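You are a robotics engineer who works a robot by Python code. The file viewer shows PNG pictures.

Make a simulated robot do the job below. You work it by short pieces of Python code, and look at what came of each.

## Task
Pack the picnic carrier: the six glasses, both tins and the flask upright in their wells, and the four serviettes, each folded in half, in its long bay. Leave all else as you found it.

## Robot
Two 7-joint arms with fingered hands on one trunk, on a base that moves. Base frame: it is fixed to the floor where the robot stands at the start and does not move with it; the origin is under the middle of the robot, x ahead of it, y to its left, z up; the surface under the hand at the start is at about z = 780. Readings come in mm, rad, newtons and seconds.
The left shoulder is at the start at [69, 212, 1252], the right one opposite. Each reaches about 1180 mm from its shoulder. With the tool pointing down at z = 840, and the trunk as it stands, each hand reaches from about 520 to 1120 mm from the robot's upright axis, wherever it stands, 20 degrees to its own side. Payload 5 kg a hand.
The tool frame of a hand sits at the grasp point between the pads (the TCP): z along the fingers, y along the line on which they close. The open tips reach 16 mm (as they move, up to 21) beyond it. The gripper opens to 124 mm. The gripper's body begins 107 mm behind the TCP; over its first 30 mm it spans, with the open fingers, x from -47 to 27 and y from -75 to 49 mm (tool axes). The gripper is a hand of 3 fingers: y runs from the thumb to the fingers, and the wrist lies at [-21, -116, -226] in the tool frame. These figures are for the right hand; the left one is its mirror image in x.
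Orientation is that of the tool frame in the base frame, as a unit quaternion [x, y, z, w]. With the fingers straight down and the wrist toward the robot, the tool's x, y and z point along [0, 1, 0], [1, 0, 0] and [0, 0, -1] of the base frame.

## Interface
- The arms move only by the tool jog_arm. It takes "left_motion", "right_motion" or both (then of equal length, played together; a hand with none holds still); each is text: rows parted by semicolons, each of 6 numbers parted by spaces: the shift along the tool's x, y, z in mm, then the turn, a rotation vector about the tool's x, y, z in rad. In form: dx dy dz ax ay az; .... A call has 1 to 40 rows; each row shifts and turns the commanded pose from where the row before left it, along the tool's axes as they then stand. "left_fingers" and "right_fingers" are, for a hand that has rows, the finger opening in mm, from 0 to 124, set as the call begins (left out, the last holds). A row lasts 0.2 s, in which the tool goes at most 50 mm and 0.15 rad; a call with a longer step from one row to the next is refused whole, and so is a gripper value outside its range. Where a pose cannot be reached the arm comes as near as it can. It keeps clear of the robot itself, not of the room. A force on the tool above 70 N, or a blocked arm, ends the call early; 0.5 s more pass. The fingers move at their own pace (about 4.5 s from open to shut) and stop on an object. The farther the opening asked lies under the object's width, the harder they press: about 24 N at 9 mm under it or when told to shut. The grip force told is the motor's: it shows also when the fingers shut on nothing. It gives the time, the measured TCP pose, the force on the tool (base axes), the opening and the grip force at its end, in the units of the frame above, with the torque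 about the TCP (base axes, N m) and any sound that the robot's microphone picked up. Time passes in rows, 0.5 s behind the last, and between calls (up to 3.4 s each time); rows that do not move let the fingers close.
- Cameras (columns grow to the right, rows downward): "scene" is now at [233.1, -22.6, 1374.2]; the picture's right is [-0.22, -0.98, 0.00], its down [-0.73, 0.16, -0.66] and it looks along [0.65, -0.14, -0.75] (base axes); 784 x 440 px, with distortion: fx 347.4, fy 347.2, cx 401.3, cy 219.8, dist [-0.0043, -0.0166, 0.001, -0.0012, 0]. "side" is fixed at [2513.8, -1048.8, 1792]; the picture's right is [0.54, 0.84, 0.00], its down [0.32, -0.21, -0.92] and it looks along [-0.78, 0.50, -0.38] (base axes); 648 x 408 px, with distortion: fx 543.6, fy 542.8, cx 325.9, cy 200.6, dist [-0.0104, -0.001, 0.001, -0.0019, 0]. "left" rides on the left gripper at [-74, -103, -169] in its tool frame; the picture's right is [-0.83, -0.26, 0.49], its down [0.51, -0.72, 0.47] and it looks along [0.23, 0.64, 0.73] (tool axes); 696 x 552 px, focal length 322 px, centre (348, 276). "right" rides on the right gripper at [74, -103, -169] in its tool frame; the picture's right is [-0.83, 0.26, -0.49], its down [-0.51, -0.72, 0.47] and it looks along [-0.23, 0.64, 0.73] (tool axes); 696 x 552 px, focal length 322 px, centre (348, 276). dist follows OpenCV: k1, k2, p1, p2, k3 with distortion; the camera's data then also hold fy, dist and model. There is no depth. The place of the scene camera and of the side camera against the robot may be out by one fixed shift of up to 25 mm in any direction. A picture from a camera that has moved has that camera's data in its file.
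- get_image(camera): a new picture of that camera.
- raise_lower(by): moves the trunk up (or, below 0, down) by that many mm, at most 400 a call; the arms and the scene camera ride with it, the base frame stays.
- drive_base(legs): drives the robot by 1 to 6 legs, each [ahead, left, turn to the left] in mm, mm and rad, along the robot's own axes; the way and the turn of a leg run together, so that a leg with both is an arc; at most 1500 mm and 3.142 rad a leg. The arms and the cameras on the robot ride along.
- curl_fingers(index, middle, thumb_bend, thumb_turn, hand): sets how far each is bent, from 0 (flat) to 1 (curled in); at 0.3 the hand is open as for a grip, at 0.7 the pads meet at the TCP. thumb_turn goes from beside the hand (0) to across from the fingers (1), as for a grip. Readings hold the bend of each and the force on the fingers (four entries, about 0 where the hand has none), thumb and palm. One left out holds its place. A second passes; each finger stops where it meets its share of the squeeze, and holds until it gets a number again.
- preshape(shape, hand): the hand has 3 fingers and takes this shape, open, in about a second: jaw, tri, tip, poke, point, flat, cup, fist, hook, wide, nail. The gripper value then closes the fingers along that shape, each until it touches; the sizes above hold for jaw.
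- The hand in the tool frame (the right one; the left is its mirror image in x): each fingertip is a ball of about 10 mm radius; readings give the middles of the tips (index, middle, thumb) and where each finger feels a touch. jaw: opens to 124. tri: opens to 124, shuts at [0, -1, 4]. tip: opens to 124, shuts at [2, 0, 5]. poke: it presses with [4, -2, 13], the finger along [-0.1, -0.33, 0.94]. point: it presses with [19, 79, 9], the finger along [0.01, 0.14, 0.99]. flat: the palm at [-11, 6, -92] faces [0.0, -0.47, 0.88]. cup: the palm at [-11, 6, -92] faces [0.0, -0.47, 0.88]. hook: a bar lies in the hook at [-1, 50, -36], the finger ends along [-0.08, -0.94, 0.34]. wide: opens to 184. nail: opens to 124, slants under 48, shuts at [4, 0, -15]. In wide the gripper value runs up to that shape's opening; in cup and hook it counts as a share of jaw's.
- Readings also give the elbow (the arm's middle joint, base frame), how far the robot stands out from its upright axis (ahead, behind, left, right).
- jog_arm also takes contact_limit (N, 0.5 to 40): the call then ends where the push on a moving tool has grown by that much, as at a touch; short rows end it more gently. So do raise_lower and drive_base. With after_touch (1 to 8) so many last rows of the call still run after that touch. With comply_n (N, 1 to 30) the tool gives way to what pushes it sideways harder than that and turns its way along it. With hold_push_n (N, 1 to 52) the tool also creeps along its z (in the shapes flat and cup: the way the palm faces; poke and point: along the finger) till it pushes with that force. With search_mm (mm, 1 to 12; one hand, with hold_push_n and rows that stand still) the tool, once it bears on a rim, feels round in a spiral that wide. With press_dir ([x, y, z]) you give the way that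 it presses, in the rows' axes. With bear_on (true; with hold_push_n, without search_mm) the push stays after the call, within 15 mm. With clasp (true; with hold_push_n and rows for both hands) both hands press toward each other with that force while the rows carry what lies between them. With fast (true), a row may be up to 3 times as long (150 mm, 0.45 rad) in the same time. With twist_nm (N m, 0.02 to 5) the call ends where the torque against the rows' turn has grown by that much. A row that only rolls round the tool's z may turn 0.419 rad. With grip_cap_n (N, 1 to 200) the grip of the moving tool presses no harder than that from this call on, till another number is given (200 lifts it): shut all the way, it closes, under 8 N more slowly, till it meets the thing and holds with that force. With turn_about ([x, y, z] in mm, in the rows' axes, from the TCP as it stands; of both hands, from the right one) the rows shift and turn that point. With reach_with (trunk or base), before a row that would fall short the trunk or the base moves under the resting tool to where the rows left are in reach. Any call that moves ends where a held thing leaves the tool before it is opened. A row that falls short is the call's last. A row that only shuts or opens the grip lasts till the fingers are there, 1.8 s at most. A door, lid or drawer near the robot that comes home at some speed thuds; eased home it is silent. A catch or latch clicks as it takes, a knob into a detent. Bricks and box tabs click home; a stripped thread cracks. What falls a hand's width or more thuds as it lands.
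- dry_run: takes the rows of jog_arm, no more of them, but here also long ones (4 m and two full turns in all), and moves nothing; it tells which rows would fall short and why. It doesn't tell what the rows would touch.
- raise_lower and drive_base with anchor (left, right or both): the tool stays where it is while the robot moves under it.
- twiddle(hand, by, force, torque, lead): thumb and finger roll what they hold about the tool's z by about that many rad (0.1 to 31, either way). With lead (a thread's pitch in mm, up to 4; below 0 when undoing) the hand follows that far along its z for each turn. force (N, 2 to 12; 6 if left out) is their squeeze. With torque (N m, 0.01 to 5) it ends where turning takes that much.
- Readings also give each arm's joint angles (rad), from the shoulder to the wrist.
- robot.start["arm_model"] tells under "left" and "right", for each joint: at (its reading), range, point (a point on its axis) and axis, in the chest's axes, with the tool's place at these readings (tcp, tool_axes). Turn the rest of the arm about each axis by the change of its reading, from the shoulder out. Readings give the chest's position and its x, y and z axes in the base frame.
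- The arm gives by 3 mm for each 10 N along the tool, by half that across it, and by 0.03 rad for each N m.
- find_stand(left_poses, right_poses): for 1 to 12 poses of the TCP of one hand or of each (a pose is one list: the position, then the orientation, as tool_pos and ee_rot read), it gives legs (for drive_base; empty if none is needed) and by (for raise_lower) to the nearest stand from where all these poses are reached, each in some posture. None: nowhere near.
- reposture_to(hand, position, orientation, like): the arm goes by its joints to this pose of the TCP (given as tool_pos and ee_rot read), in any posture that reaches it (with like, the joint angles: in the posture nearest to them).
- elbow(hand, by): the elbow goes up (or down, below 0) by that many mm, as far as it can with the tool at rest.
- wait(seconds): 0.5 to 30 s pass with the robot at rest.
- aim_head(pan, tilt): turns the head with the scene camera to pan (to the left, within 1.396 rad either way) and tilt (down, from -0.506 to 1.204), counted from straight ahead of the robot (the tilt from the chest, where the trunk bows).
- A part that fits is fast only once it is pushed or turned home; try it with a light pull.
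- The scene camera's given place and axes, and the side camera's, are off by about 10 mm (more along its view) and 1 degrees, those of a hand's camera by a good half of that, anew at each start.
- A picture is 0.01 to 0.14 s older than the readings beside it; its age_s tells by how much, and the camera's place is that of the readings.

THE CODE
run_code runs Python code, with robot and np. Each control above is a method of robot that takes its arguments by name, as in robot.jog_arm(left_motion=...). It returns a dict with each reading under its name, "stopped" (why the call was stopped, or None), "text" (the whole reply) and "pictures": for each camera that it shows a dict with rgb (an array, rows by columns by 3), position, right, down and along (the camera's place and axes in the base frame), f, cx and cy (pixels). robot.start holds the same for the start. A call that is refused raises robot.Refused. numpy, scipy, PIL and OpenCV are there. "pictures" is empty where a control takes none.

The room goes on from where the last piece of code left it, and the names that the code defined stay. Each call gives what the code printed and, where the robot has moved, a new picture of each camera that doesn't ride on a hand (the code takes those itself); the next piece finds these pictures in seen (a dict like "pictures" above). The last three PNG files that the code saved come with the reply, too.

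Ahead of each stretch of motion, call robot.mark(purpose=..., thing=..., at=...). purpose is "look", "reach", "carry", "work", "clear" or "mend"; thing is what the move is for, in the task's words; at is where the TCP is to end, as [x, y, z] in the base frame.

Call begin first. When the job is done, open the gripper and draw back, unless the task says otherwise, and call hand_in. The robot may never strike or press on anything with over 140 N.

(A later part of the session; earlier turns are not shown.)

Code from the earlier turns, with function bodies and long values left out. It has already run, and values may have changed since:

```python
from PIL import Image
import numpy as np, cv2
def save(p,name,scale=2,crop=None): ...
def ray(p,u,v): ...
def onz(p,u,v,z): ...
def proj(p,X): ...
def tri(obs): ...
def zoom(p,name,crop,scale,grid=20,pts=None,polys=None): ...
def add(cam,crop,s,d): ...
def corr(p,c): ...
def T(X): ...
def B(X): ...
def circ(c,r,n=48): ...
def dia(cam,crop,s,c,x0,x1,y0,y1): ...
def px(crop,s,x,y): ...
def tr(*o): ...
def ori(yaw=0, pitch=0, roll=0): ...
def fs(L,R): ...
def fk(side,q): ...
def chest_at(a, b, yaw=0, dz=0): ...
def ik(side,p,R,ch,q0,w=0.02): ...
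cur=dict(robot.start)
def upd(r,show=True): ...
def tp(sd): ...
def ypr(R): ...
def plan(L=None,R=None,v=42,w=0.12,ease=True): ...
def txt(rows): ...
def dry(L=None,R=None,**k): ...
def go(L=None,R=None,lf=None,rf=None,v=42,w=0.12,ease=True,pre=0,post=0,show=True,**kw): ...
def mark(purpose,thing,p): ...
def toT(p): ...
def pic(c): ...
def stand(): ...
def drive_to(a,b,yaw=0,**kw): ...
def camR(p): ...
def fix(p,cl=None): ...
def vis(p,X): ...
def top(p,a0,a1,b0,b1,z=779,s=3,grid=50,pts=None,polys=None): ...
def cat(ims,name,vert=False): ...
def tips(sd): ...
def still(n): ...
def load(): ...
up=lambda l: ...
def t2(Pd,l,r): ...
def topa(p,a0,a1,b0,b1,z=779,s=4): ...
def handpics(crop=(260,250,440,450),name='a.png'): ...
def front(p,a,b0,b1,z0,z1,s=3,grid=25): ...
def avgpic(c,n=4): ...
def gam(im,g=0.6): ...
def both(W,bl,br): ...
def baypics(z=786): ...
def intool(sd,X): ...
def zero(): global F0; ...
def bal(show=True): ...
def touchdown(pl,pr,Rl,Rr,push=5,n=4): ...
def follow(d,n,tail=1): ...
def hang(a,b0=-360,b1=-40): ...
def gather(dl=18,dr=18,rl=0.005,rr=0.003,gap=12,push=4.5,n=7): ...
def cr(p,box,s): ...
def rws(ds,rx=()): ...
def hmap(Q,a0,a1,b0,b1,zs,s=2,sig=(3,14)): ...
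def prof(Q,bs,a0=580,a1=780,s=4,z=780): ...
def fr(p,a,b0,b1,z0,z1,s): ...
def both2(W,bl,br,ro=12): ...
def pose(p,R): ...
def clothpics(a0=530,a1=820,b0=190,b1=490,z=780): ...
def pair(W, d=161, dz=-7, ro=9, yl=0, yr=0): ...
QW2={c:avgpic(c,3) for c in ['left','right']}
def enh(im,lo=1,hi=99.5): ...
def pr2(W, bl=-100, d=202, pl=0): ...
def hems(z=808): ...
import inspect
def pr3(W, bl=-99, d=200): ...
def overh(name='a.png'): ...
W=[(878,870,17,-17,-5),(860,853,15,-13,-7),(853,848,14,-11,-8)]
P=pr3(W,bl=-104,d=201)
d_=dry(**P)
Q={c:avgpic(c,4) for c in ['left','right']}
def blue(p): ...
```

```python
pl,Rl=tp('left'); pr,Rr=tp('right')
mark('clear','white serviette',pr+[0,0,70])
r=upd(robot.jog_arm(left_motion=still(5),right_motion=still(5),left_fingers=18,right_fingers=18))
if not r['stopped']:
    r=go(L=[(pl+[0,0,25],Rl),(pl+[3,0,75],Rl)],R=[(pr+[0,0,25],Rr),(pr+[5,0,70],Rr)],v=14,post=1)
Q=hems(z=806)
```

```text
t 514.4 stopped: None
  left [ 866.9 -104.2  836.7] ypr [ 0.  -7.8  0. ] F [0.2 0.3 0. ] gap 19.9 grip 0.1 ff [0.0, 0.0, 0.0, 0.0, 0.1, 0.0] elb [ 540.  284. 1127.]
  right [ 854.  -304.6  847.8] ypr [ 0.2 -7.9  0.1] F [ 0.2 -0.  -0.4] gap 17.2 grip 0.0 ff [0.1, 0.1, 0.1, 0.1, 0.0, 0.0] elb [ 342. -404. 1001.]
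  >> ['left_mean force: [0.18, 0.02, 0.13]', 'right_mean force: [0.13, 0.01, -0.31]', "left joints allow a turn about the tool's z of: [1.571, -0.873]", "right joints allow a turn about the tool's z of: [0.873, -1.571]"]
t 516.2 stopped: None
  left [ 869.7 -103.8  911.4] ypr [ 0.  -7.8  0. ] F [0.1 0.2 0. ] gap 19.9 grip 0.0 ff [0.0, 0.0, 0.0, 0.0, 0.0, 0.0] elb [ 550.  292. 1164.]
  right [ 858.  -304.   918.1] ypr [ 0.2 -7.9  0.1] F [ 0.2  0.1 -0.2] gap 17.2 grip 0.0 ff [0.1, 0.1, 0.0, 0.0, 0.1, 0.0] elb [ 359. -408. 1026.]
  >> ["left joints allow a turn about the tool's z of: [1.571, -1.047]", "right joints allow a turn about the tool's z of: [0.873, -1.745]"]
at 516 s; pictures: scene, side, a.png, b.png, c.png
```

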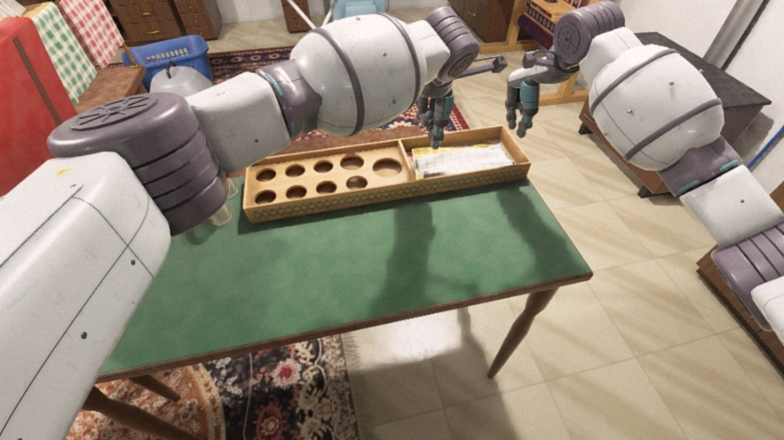

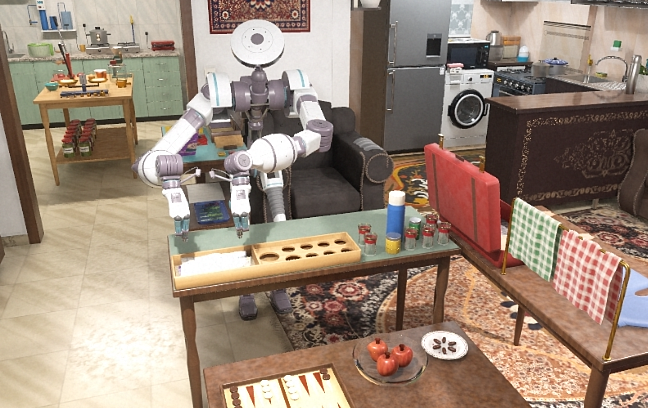

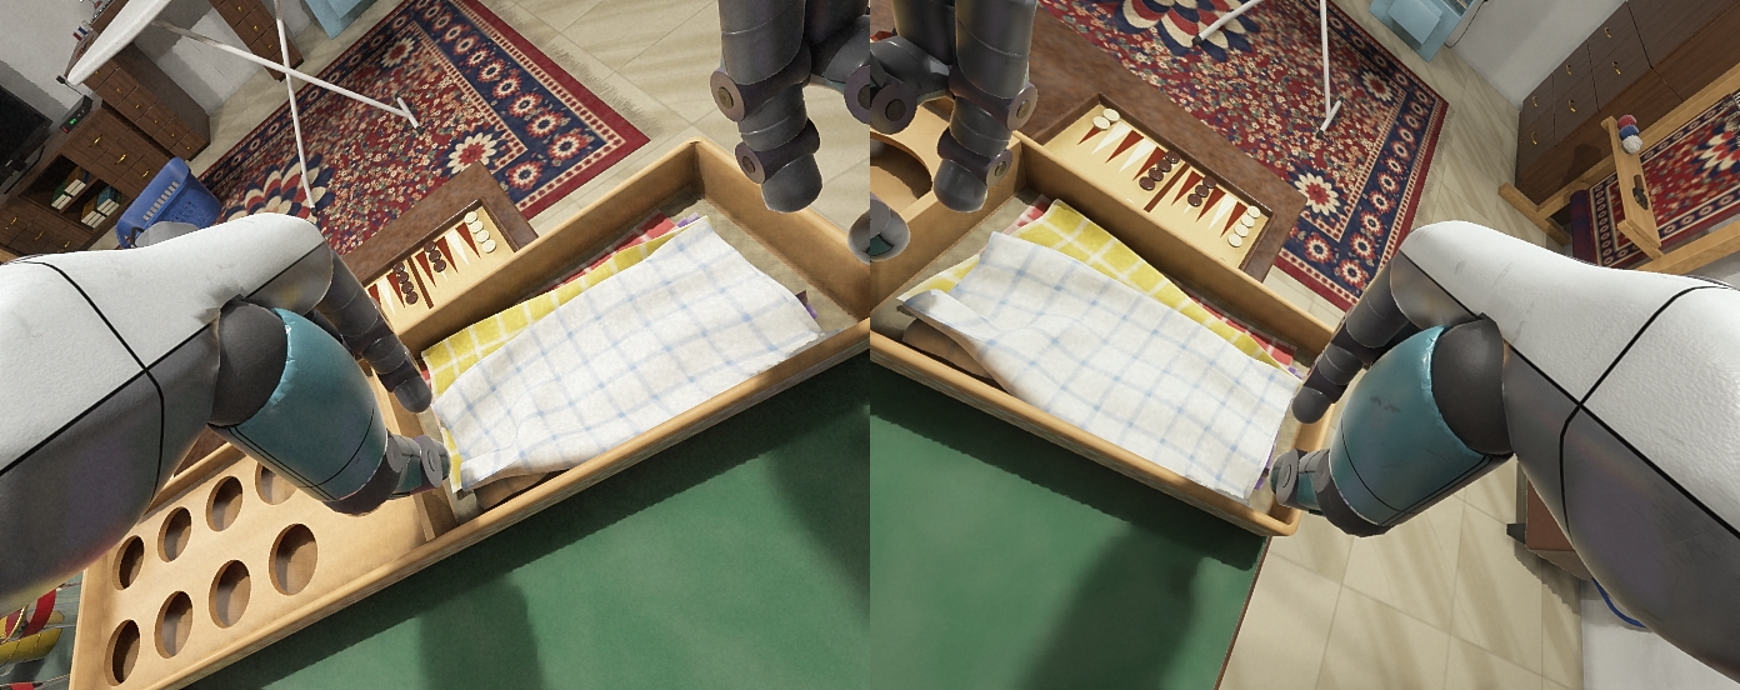

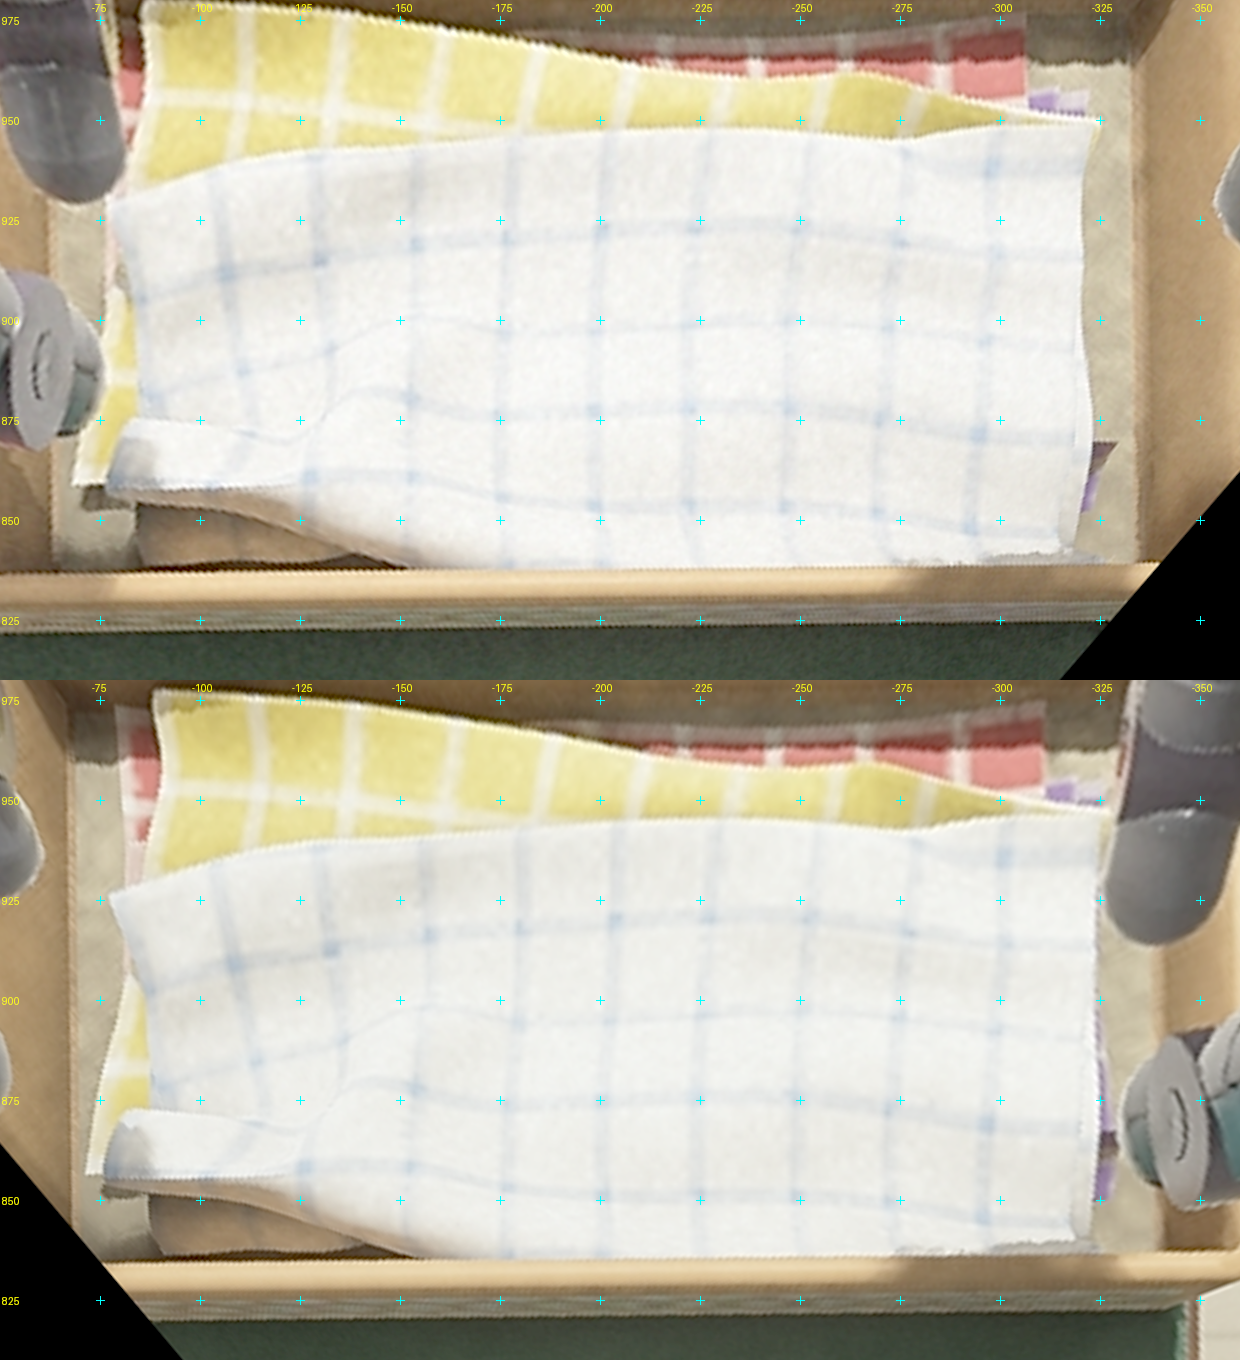

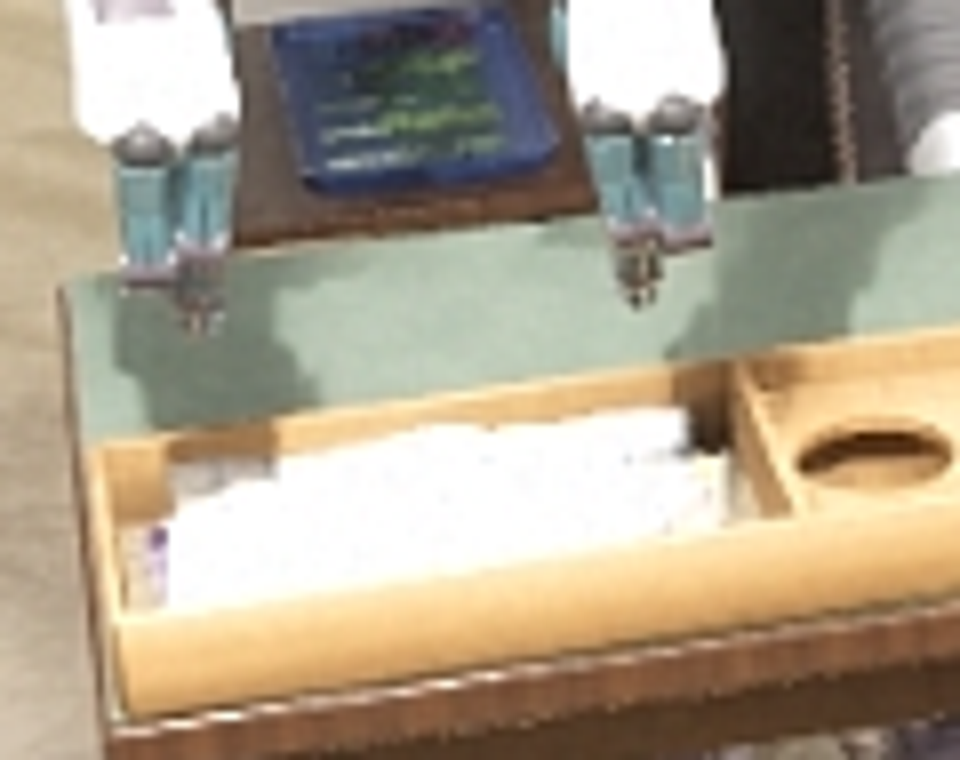

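```python
print(stand())
for k in robot.start:
    if 'tool_pos' in k or 'ee_rot' in k or 'elbow' in k: print(k, robot.start[k])
print([k for k in cur.keys()])
tests={'FL':([854,529,935],ori(0,0,0)),'BIG':([909,-4,940],ori(0,0,0)),'TY':([939,485,838],ori(0,0,-8)),'F4':([949,80,843],ori(0,0,-8)),'G4':([935,637,848],ori(0,0,10)),'G5':([932,712,848],ori(0,0,30)),'G6':([835,704,848],ori(0,0,30)),'N1':([866,294,855],ori(0,0,30))}
for k,(p,R) in tests.items():
    print(k); d_=dry(L=[(np.array(p)+[0,0,60],R),(p,R)])
```

```text
(array([ 10.586, 119.606]), np.float64(-0.001597980762545248))
left_tool_pos [509.2, 321.2, 966.5]
left_ee_rot [0.705, 0.71, -0.004, -0.001]
left_elbow [119.2, 549.1, 914.0]
right_tool_pos [690.9, -108.8, 1041.4]
right_ee_rot [0.709, 0.705, -0.003, -0.001]
right_elbow [402.1, -401.1, 964.1]
['stopped', 'text', 'clock', 'left_tool_pos', 'left_ee_rot', 'left_contact_force', 'left_ft_torque', 'left_finger_gap', 'left_grip_force', 'left_shape', 'left_bend', 'left_finger forces', 'left_fingertips', 'left_joint angles', 'left_elbow', 'right_tool_pos', 'right_ee_rot', 'right_contact_force', 'right_ft_torque', 'right_finger_gap', 'right_grip_force', 'right_shape', 'right_bend', 'right_finger forces', 'right_fingertips', 'right_joint angles', 'right_elbow', 'trunk travel left (down, up)', 'robot x, y, heading', 'stands out', 'chest position', 'chest axes', 'head pan, tilt', 'pictures', 'arm_model', "left joints allow a turn about the tool's z of", "right joints allow a turn about the tool's z of", 'left_mean force', 'left_touch', 'right_mean force', 'right_touch', 'stopped in row 8 (left hand)', 'stopped in row 5 (right hand)', 'stopped in row 3 (left hand)', 'stopped in row 3 (right hand)', 'stopped in row 4 (left hand)', 'stopped in row 7 (left hand)', 'stopped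 in row 4 (right hand)', 'stopped in row 6 (right hand)']
FL
28 rows: every row is in reach
left fingertips at the last pose, as now bent (base frame): [[981.0, 278.0, 928.0], [962.0, 298.0, 990.0], [943.0, 290.0, 930.0]]
BIG
8 rows: every row is in reach
left fingertips at the last pose, as now bent (base frame): [[894.0, -251.0, 935.0], [875.0, -231.0, 997.0], [857.0, -238.0, 937.0]]
TY
26 rows: every row is in reach
left fingertips at the last pose, as now bent (base frame): [[1051.0, 212.0, 832.0], [1035.0, 240.0, 891.0], [1014.0, 225.0, 833.0]]
F4
10 rows: every row is in reach
left fingertips at the last pose, as now bent (base frame): [[954.0, -181.0, 838.0], [938.0, -153.0, 897.0], [917.0, -169.0, 840.0]]
G4
32 rows: every row is in reach
left fingertips at the last pose, as now bent (base frame): [[1087.0, 362.0, 841.0], [1066.0, 371.0, 904.0], [1050.0, 374.0, 843.0]]
G5
35 rows: every row is in reach
left fingertips at the last pose, as now bent (base frame): [[1105.0, 436.0, 840.0], [1077.0, 424.0, 901.0], [1067.0, 447.0, 843.0]]
G6
34 rows: every row is in reach
left fingertips at the last pose, as now bent (base frame): [[1009.0, 454.0, 840.0], [982.0, 442.0, 901.0], [971.0, 465.0, 843.0]]
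N1
18 rows: every row is in reach
left fingertips at the last pose, as now bent (base frame): [[931.0, 51.0, 848.0], [904.0, 39.0, 909.0], [894.0, 62.0, 851.0]]
at 516 s; pictures: scene, side
```

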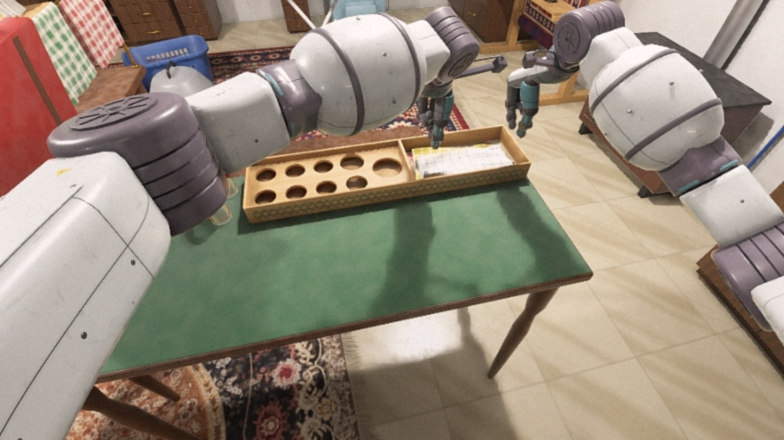

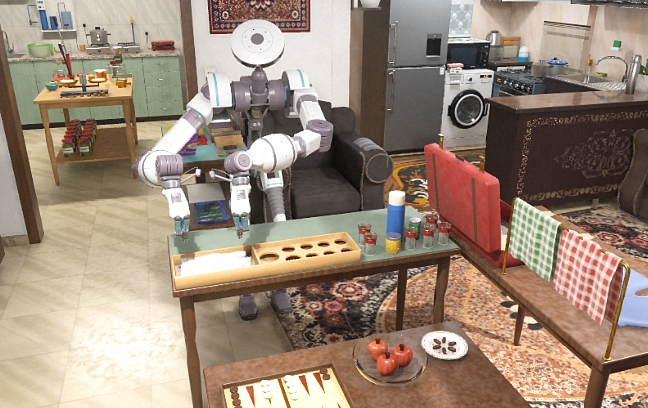

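```python
mark('reach','flask',[854,529,1035])
r=upd(robot.preshape(shape='jaw',hand='left'))
print(np.round(cur['left_fingertips'],1))
L=[([866,-20,965],ori(0,-4,0)),([858,200,1025],ori(0,0,0)),([854,450,1038],ori(0,0,0)),([854,529,1035],ori(0,0,0))]
R=[([830,-304,950],ori(0,-6,0)),([650,-300,985],ori(0,0,0))]
d_=dry(L=L,R=R)
if 'every row' in d_['text']:
    r=go(L=L,R=R,lf=100,v=44,post=1)
    print(np.round(cur['left_fingertips'],1))
    q=avgpic('left',3); Image.fromarray(q['rgb']).resize((1392,1104),Image.BICUBIC).save('a.png')
```

```text
t 517.1 stopped: None
  left [ 869.7 -103.9  911.1] ypr [ 0.  -7.8  0. ] F [ 0.   0.2 -0.2] gap 114.3 grip 0.1 ff [0.0, 0.0, 0.0, 0.0, 0.1, 0.1] elb [ 549.  292. 1163.]
  right [ 858.  -304.1  917.7] ypr [ 0.2 -7.9  0.1] F [ 0.3 -0.  -0.4] gap 17.2 grip 0.1 ff [0.0, 0.0, 0.1, 0.0, 0.1, 0.0] elb [ 359. -408. 1026.]
[[ -8.7  68.8   4.1]
 [ 15.6  67.1   4.5]
 [  0.3 -70.4   3.4]]
Traceback (most recent call last):
  File "code177", line 6, in <module>
    d_=dry(L=L,R=R)
  File "code9", line 44, in dry
    o,_=plan(L,R,**k); r=robot.dry_run(**{sd+'_motion':txt(x) for sd,x in o.items()}); print(len(next(iter(o.values()))),'rows:',r['text']); return r
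        ~~~~^^^^^^^^^
  File "code9", line 24, in plan
    seg[i]=max(seg[i],np.linalg.norm(W[i+1][0]-W[i][0])/vv[i],Rot.from_matrix(W[i][1].T@W[i+1][1]).magnitude()/w,1e-3)
                                     ~^^^^^
IndexError: list index out of range
at 517 s; pictures: scene, side
```

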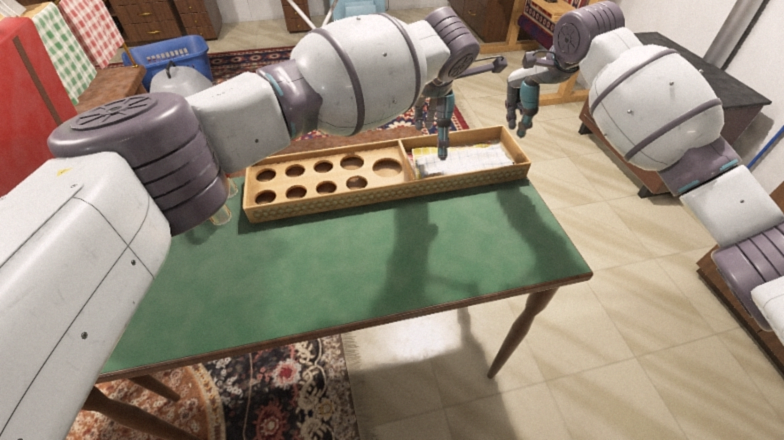

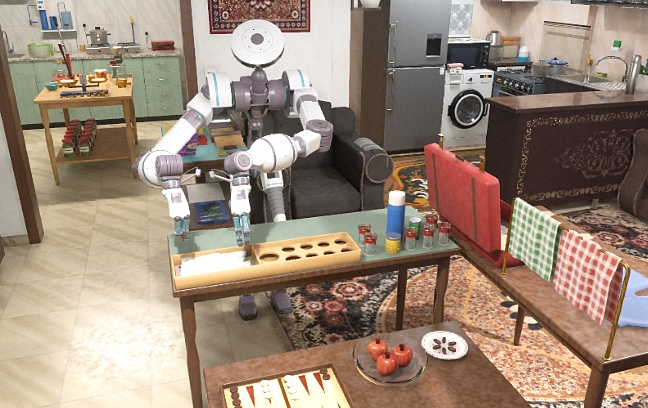

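```python
QW3=avgpic('left',3)
L=[([866,-20,965],ori(0,-4,0)),([858,200,1025],ori(0,0,0)),([854,450,1038],ori(0,0,0)),([854,529,1035],ori(0,0,0))]
R=[([835,-304,945],ori(0,-6,0)),([750,-302,975],ori(0,-3,0)),([670,-300,985],ori(0,0,0)),([650,-300,985],ori(0,0,0))]
d_=dry(L=L,R=R)
if 'every row' in d_['text']:
    r=go(L=L,R=R,lf=100,v=44,post=1)
    print(np.round(cur['left_fingertips'],1))
    q=avgpic('left',3); Image.fromarray(q['rgb']).resize((1392,1104),Image.BICUBIC).save('a.png')
```

```text
17 rows: every row is in reach
left fingertips at the last pose, as now bent (base frame): [[1029.0, 258.0, 1029.0], [1036.0, 281.0, 1028.0], [893.0, 304.0, 1031.0]]
right fingertips at the last pose, as now bent (base frame): [[567.0, -465.0, 980.0], [541.0, -474.0, 1042.0], [529.0, -457.0, 981.0]]
t 523.7 stopped: None
  left [ 854.   528.6 1033.1] ypr [-0.3 -0.  -0.3] F [ 0.5  0.  -0.3] gap 100.6 grip 0.0 ff [0.0, 0.0, 0.0, 0.1, 0.0, 0.0] elb [ 337.  737. 1225.]
  right [ 650.9 -301.8  984.5] ypr [-0.  -0.1  0.1] F [-0.1 -0.  -0.4] gap 17.2 grip 0.0 ff [0.0, 0.0, 0.0, 0.0, 0.0, 0.0] elb [ 167. -529. 1075.]
  >> ["left joints allow a turn about the tool's z of: [2.269, -2.967]", "right joints allow a turn about the tool's z of: [2.269, -3.665]"]
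[[ -9.   60.2   5. ]
 [ 15.7  59.6   5.1]
 [ -0.1 -59.6   3.5]]
at 524 s; pictures: scene, side, a.png
```

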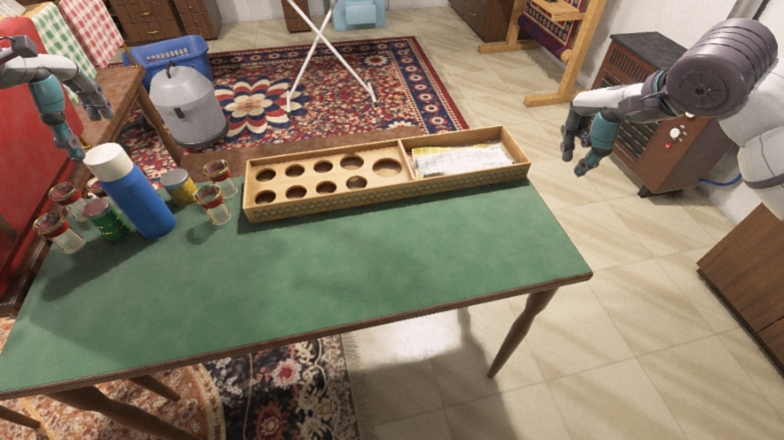

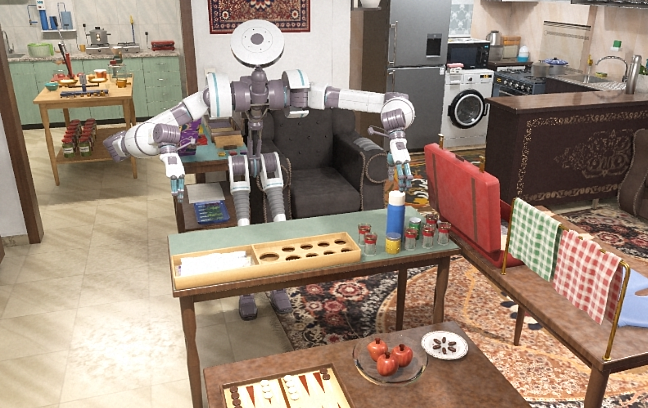

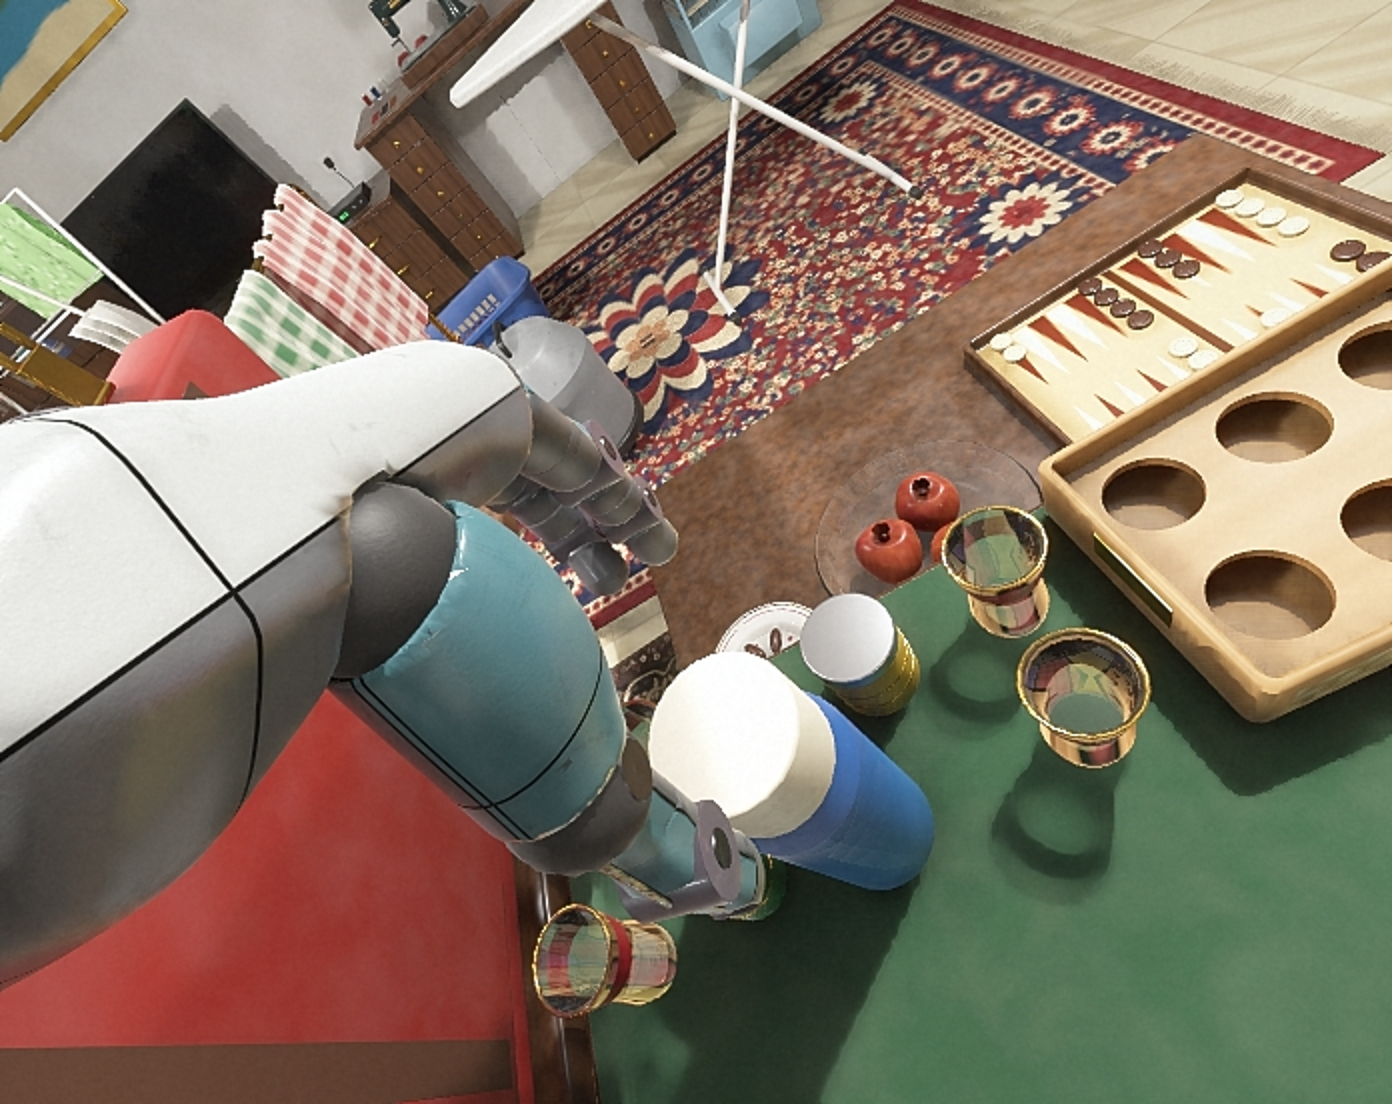

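```python
import cv2
from scipy.ndimage import map_coordinates
from PIL import ImageDraw
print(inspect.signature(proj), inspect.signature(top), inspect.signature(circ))
def ring(c,r,z,n=72,arc=None):
    t=np.linspace(0,2*np.pi,n,endpoint=False) if arc is None else np.radians(np.linspace(arc[0],arc[1],n))
    return np.c_[c[0]+r*np.cos(t),c[1]+r*np.sin(t),np.full(n,z)]
def prj(p,X): return np.array([proj(p,x) for x in X])[:,:2]
def edgefit(p,c,r,z,arc=None,sp=7,rs=2.0,dr=0.9):
    # best circle by colour gradient across the ring, in a top view at height z
    s=4; W=r+sp+8
    aa=np.arange(c[0]-W,c[0]+W,1/s); bb=np.arange(c[1]-W,c[1]+W,1/s)
    # homography from 4 corners (hand cameras have no distortion)
    Pc=[(aa[0],bb[0]),(aa[-1],bb[0]),(aa[-1],bb[-1]),(aa[0],bb[-1])]
    uv=prj(p,[(a,b,z) for a,b in Pc]).astype(np.float32)
    dst=np.float32([(0,0),(0,len(aa)-1),(len(bb)-1,len(aa)-1),(len(bb)-1,0)])
    H=cv2.getPerspectiveTransform(dst,uv)
    im=cv2.warpPerspective(p['rgb'].astype(np.float32),H,(len(bb),len(aa)),flags=cv2.INTER_CUBIC|cv2.WARP_INVERSE_MAP)
    t=np.linspace(0,2*np.pi,90,endpoint=False) if arc is None else np.radians(np.linspace(arc[0],arc[1],70))
    best=[]
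    def score(a,b,rr):
        o=[]
        for d in (-dr,dr):
            ia=((a+(rr+d)*np.cos(t)-aa[0])*s).round().astype(int).clip(0,len(aa)-1); ib=((b+(rr+d)*np.sin(t)-bb[0])*s).round().astype(int).clip(0,len(bb)-1)
            o.append(im[ia,ib])
        return np.sqrt(np.linalg.norm(o[0]-o[1],axis=1)).mean()
    bs=max((score(a,b,rr),a,b,rr) for a in np.arange(c[0]-sp,c[0]+sp+.1,1) for b in np.arange(c[1]-sp,c[1]+sp+.1,1) for rr in np.arange(r-rs,r+rs+.1,1))
    _,a0,b0,r0=bs
    bs=max((score(a,b,rr),a,b,rr) for a in a0+np.arange(-1,1.1,.25) for b in b0+np.arange(-1,1.1,.25) for rr in r0+(np.arange(-.75,.8,.25) if rs>0 else np.zeros(1)))
    return np.round(bs[1:],2),round(float(bs[0]),1)
def over(p,rings,crop,s=4,name=None):
    im=Image.fromarray(p['rgb']).crop(crop).resize((int((crop[2]-crop[0])*s),int((crop[3]-crop[1])*s)),Image.BICUBIC)
    d=ImageDraw.Draw(im)
    for c,r,z in rings:
        for u,v in prj(p,ring(c,r,z,60)):
            x=(u+0.5-crop[0])*s;y=(v+0.5-crop[1])*s; d.ellipse([x-1.3,y-1.3,x+1.3,y+1.3],fill=(255,0,255))
    if name: im.save(name)
    return im
qf=fix(q)
IT={'FL':((854,531.8),30,988),'TY':((938.8,487.7),28,847),'G1':((850.8,398.1),27.5,859.5),'G2':((935.8,390.2),27.5,859.5),'G6':((834.6,706.2),27.5,859.5),'N1':((866,296.5),25.2,810),'F1':((946.5,297.5),25.2,810),'F2':((947,226.5),25.2,810)}
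fits={}
for k,(c,r_,z) in IT.items():
    fits[k]=edgefit(qf,c,r_,z); print(k,c,fits[k])
rings=[(fits[k][0][:2],fits[k][0][2],IT[k][2]) for k in IT]+[(fits['FL'][0][:2],35,779)]
over(qf,rings,(250,170,696,520),3.6,'a.png')
```

```text
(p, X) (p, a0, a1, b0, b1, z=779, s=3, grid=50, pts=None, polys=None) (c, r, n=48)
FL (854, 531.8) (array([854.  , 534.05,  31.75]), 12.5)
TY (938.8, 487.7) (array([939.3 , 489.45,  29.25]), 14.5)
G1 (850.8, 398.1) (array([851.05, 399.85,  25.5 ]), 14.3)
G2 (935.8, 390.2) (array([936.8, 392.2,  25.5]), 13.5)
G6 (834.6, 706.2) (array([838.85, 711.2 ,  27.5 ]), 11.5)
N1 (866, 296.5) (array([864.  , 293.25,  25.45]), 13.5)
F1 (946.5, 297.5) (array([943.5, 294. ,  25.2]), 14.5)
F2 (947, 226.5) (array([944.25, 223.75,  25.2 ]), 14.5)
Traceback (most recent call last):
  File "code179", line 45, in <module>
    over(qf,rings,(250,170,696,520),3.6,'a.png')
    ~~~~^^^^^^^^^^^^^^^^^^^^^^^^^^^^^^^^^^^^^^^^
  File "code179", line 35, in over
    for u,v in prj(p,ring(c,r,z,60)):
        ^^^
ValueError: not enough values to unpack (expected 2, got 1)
at 524 s; pictures: none, as the robot has not moved
```

```python
def prj(p,X): return np.array(proj(p,np.array(X,float))).reshape(-1,2)
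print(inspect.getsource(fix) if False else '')
over(qf,rings,(250,170,696,520),3.6,'a.png')
q3=fix(QW3)
WL={'N1':((866,296.5),25.2),'N2':((867.5,225.5),25.2),'N3':((868,154.5),25.2),'N4':((869,82),26.5),'F1':((946.5,297.5),25.2),'F2':((947,226.5),25.2),'F3':((948,156),25.2),'F4':((949,82.5),31.7),'BIG':((909.5,-1.5),37.5)}
print(type(QW2), QW2.keys() if isinstance(QW2,dict) else '')
for nm,pp in [('QW3',q3),('QW2',fix(QW2['left']))]:
    print(nm,np.round(T(np.array((QW3 if nm=='QW3' else QW2['left'])['position']))))
    for k,(c,r_) in WL.items(): print(' ',k,c,edgefit(pp,c,r_,810,sp=5,rs=1))
cat([top(q3,800,1010,-70,350,z=810,s=3,grid=50),top(fix(QW2['left']),800,1010,-70,350,z=810,s=3,grid=50)],'b.png',vert=True)
```

```text
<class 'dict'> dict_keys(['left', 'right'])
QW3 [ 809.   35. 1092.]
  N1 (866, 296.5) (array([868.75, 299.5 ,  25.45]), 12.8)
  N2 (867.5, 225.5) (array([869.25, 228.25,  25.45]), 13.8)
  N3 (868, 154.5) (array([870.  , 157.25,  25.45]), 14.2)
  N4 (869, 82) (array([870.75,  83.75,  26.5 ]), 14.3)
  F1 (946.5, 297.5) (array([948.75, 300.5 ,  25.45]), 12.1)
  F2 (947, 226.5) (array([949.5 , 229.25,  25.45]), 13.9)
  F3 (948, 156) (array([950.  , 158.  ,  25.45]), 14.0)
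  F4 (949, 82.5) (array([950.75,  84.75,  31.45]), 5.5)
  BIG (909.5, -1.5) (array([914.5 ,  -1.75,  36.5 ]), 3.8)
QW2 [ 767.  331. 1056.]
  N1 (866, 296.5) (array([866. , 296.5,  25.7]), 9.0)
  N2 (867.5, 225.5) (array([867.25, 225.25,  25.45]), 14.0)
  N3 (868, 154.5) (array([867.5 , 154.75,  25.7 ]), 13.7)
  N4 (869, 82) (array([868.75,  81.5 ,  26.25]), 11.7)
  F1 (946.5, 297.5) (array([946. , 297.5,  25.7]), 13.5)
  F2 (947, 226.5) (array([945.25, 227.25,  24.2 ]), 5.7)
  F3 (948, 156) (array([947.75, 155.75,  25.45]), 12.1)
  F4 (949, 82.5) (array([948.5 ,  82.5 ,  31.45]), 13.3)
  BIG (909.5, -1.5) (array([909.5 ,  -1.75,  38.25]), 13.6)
at 524 s; pictures: a.png, b.png
```

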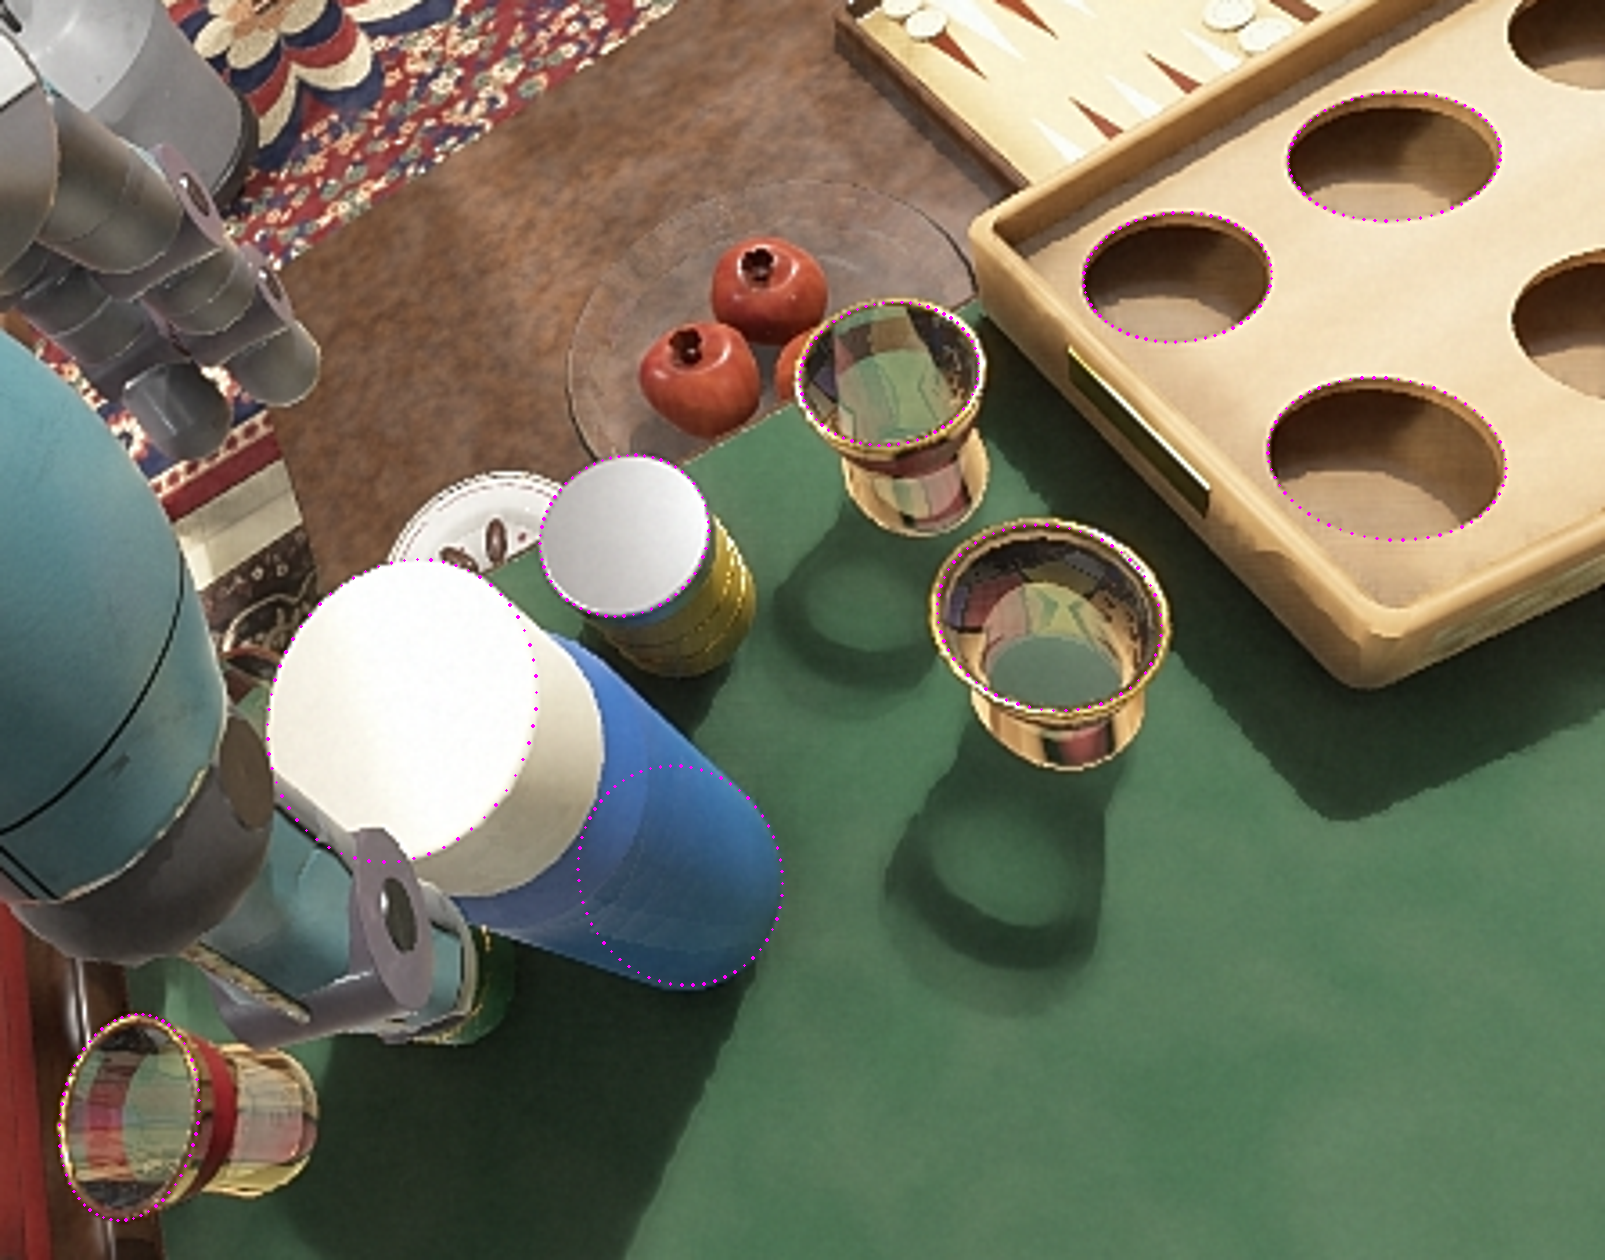

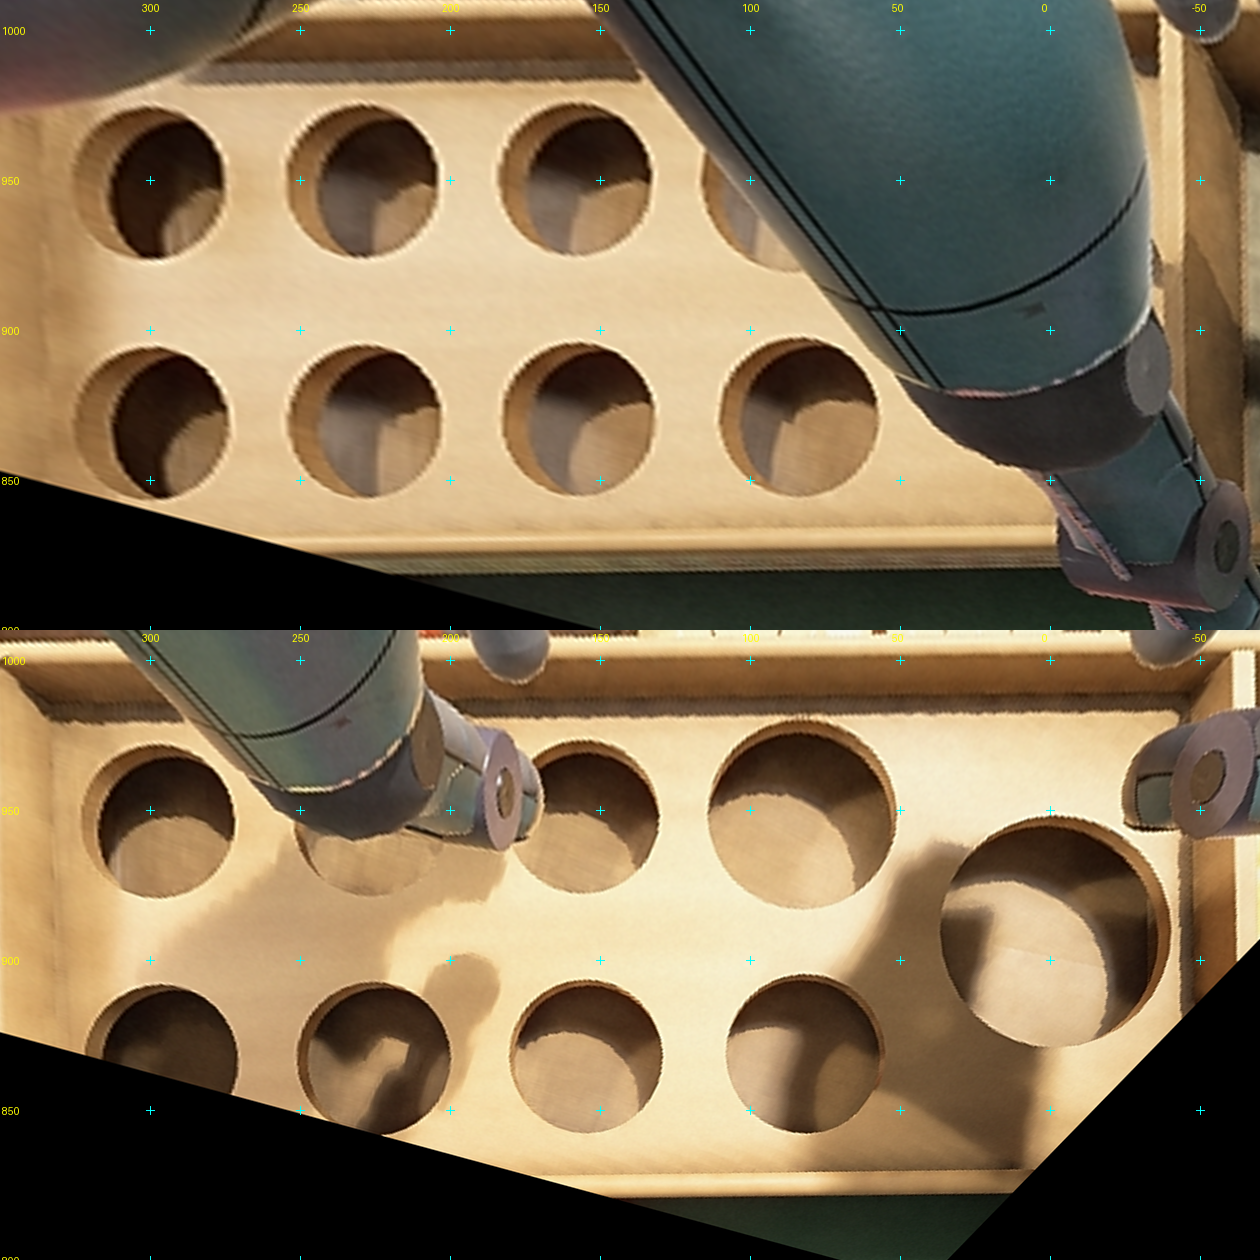

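```python
mark('reach','flask',[854,531,926])
r=go(L=[([854,531,990],ori(0,0,0)),([854,531,926],ori(0,0,0))],lf=86,v=28,post=1)
F0=np.array(cur['left_contact_force'])
q1=pic('left')
if not r['stopped'] and np.linalg.norm(F0)<3:
    r=upd(robot.jog_arm(left_motion=still(5),left_fingers=0,grip_cap_n=200))
    print(np.round(cur['left_fingertips'],1),cur.get('left_touch'))
q2=pic('left')
cat([cr(q1,(200,180,560,540),2.4),cr(q2,(200,180,560,540),2.4)],'a.png')
```

```text
t 525.2 stopped: None
  left [853.7 531.5 926.6] ypr [ 0.3 -0.   0.2] F [ 0.2  0.1 -0.1] gap 87.0 grip 0.1 ff [0.0, 0.0, 0.0, 0.1, 0.0, 0.0] elb [ 336.  733. 1191.]
  right [ 650.2 -301.5  985. ] ypr [-0.  -0.1  0.1] F [-0.1  0.2 -0.2] gap 17.2 grip 0.1 ff [0.0, 0.0, 0.1, 0.1, 0.1, 0.1] elb [ 166. -528. 1076.]
  >> ["left joints allow a turn about the tool's z of: [2.967, -2.793]"]
t 527.6 stopped: None
  left [854.  531.6 926.4] ypr [0.5 0.1 0.2] F [0.7 0.3 0.1] gap 60.5 grip 24.1 ff [14.8, 8.4, 0.1, 0.0, 23.1, 0.1] elb [ 336.  733. 1191.]
  right [ 650.4 -301.4  984.9] ypr [-0.  -0.1  0.1] F [-0.1 -0.1 -0.2] gap 17.2 grip 0.0 ff [0.0, 0.0, 0.1, 0.0, 0.0, 0.1] elb [ 166. -528. 1076.]
  >> ['left_mean force: [0.47, 0.01, 0.13]', 'left_touch: [[-7.7, 30.2, 5.2], [13.1, 29.4, 5.3], [-0.5, -39.3, 3.9]]', 'right_mean force: [-0.01, 0.16, -0.19]', "left joints allow a turn about the tool's z of: [2.967, -2.793]"]
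[[ -8.6  36.7   5.4]
 [ 14.1  36.4   4.4]
 [  0.  -47.    4.1]] [[-7.7, 30.2, 5.2], [13.1, 29.4, 5.3], [-0.5, -39.3, 3.9]]
at 528 s; pictures: scene, side, a.png
```

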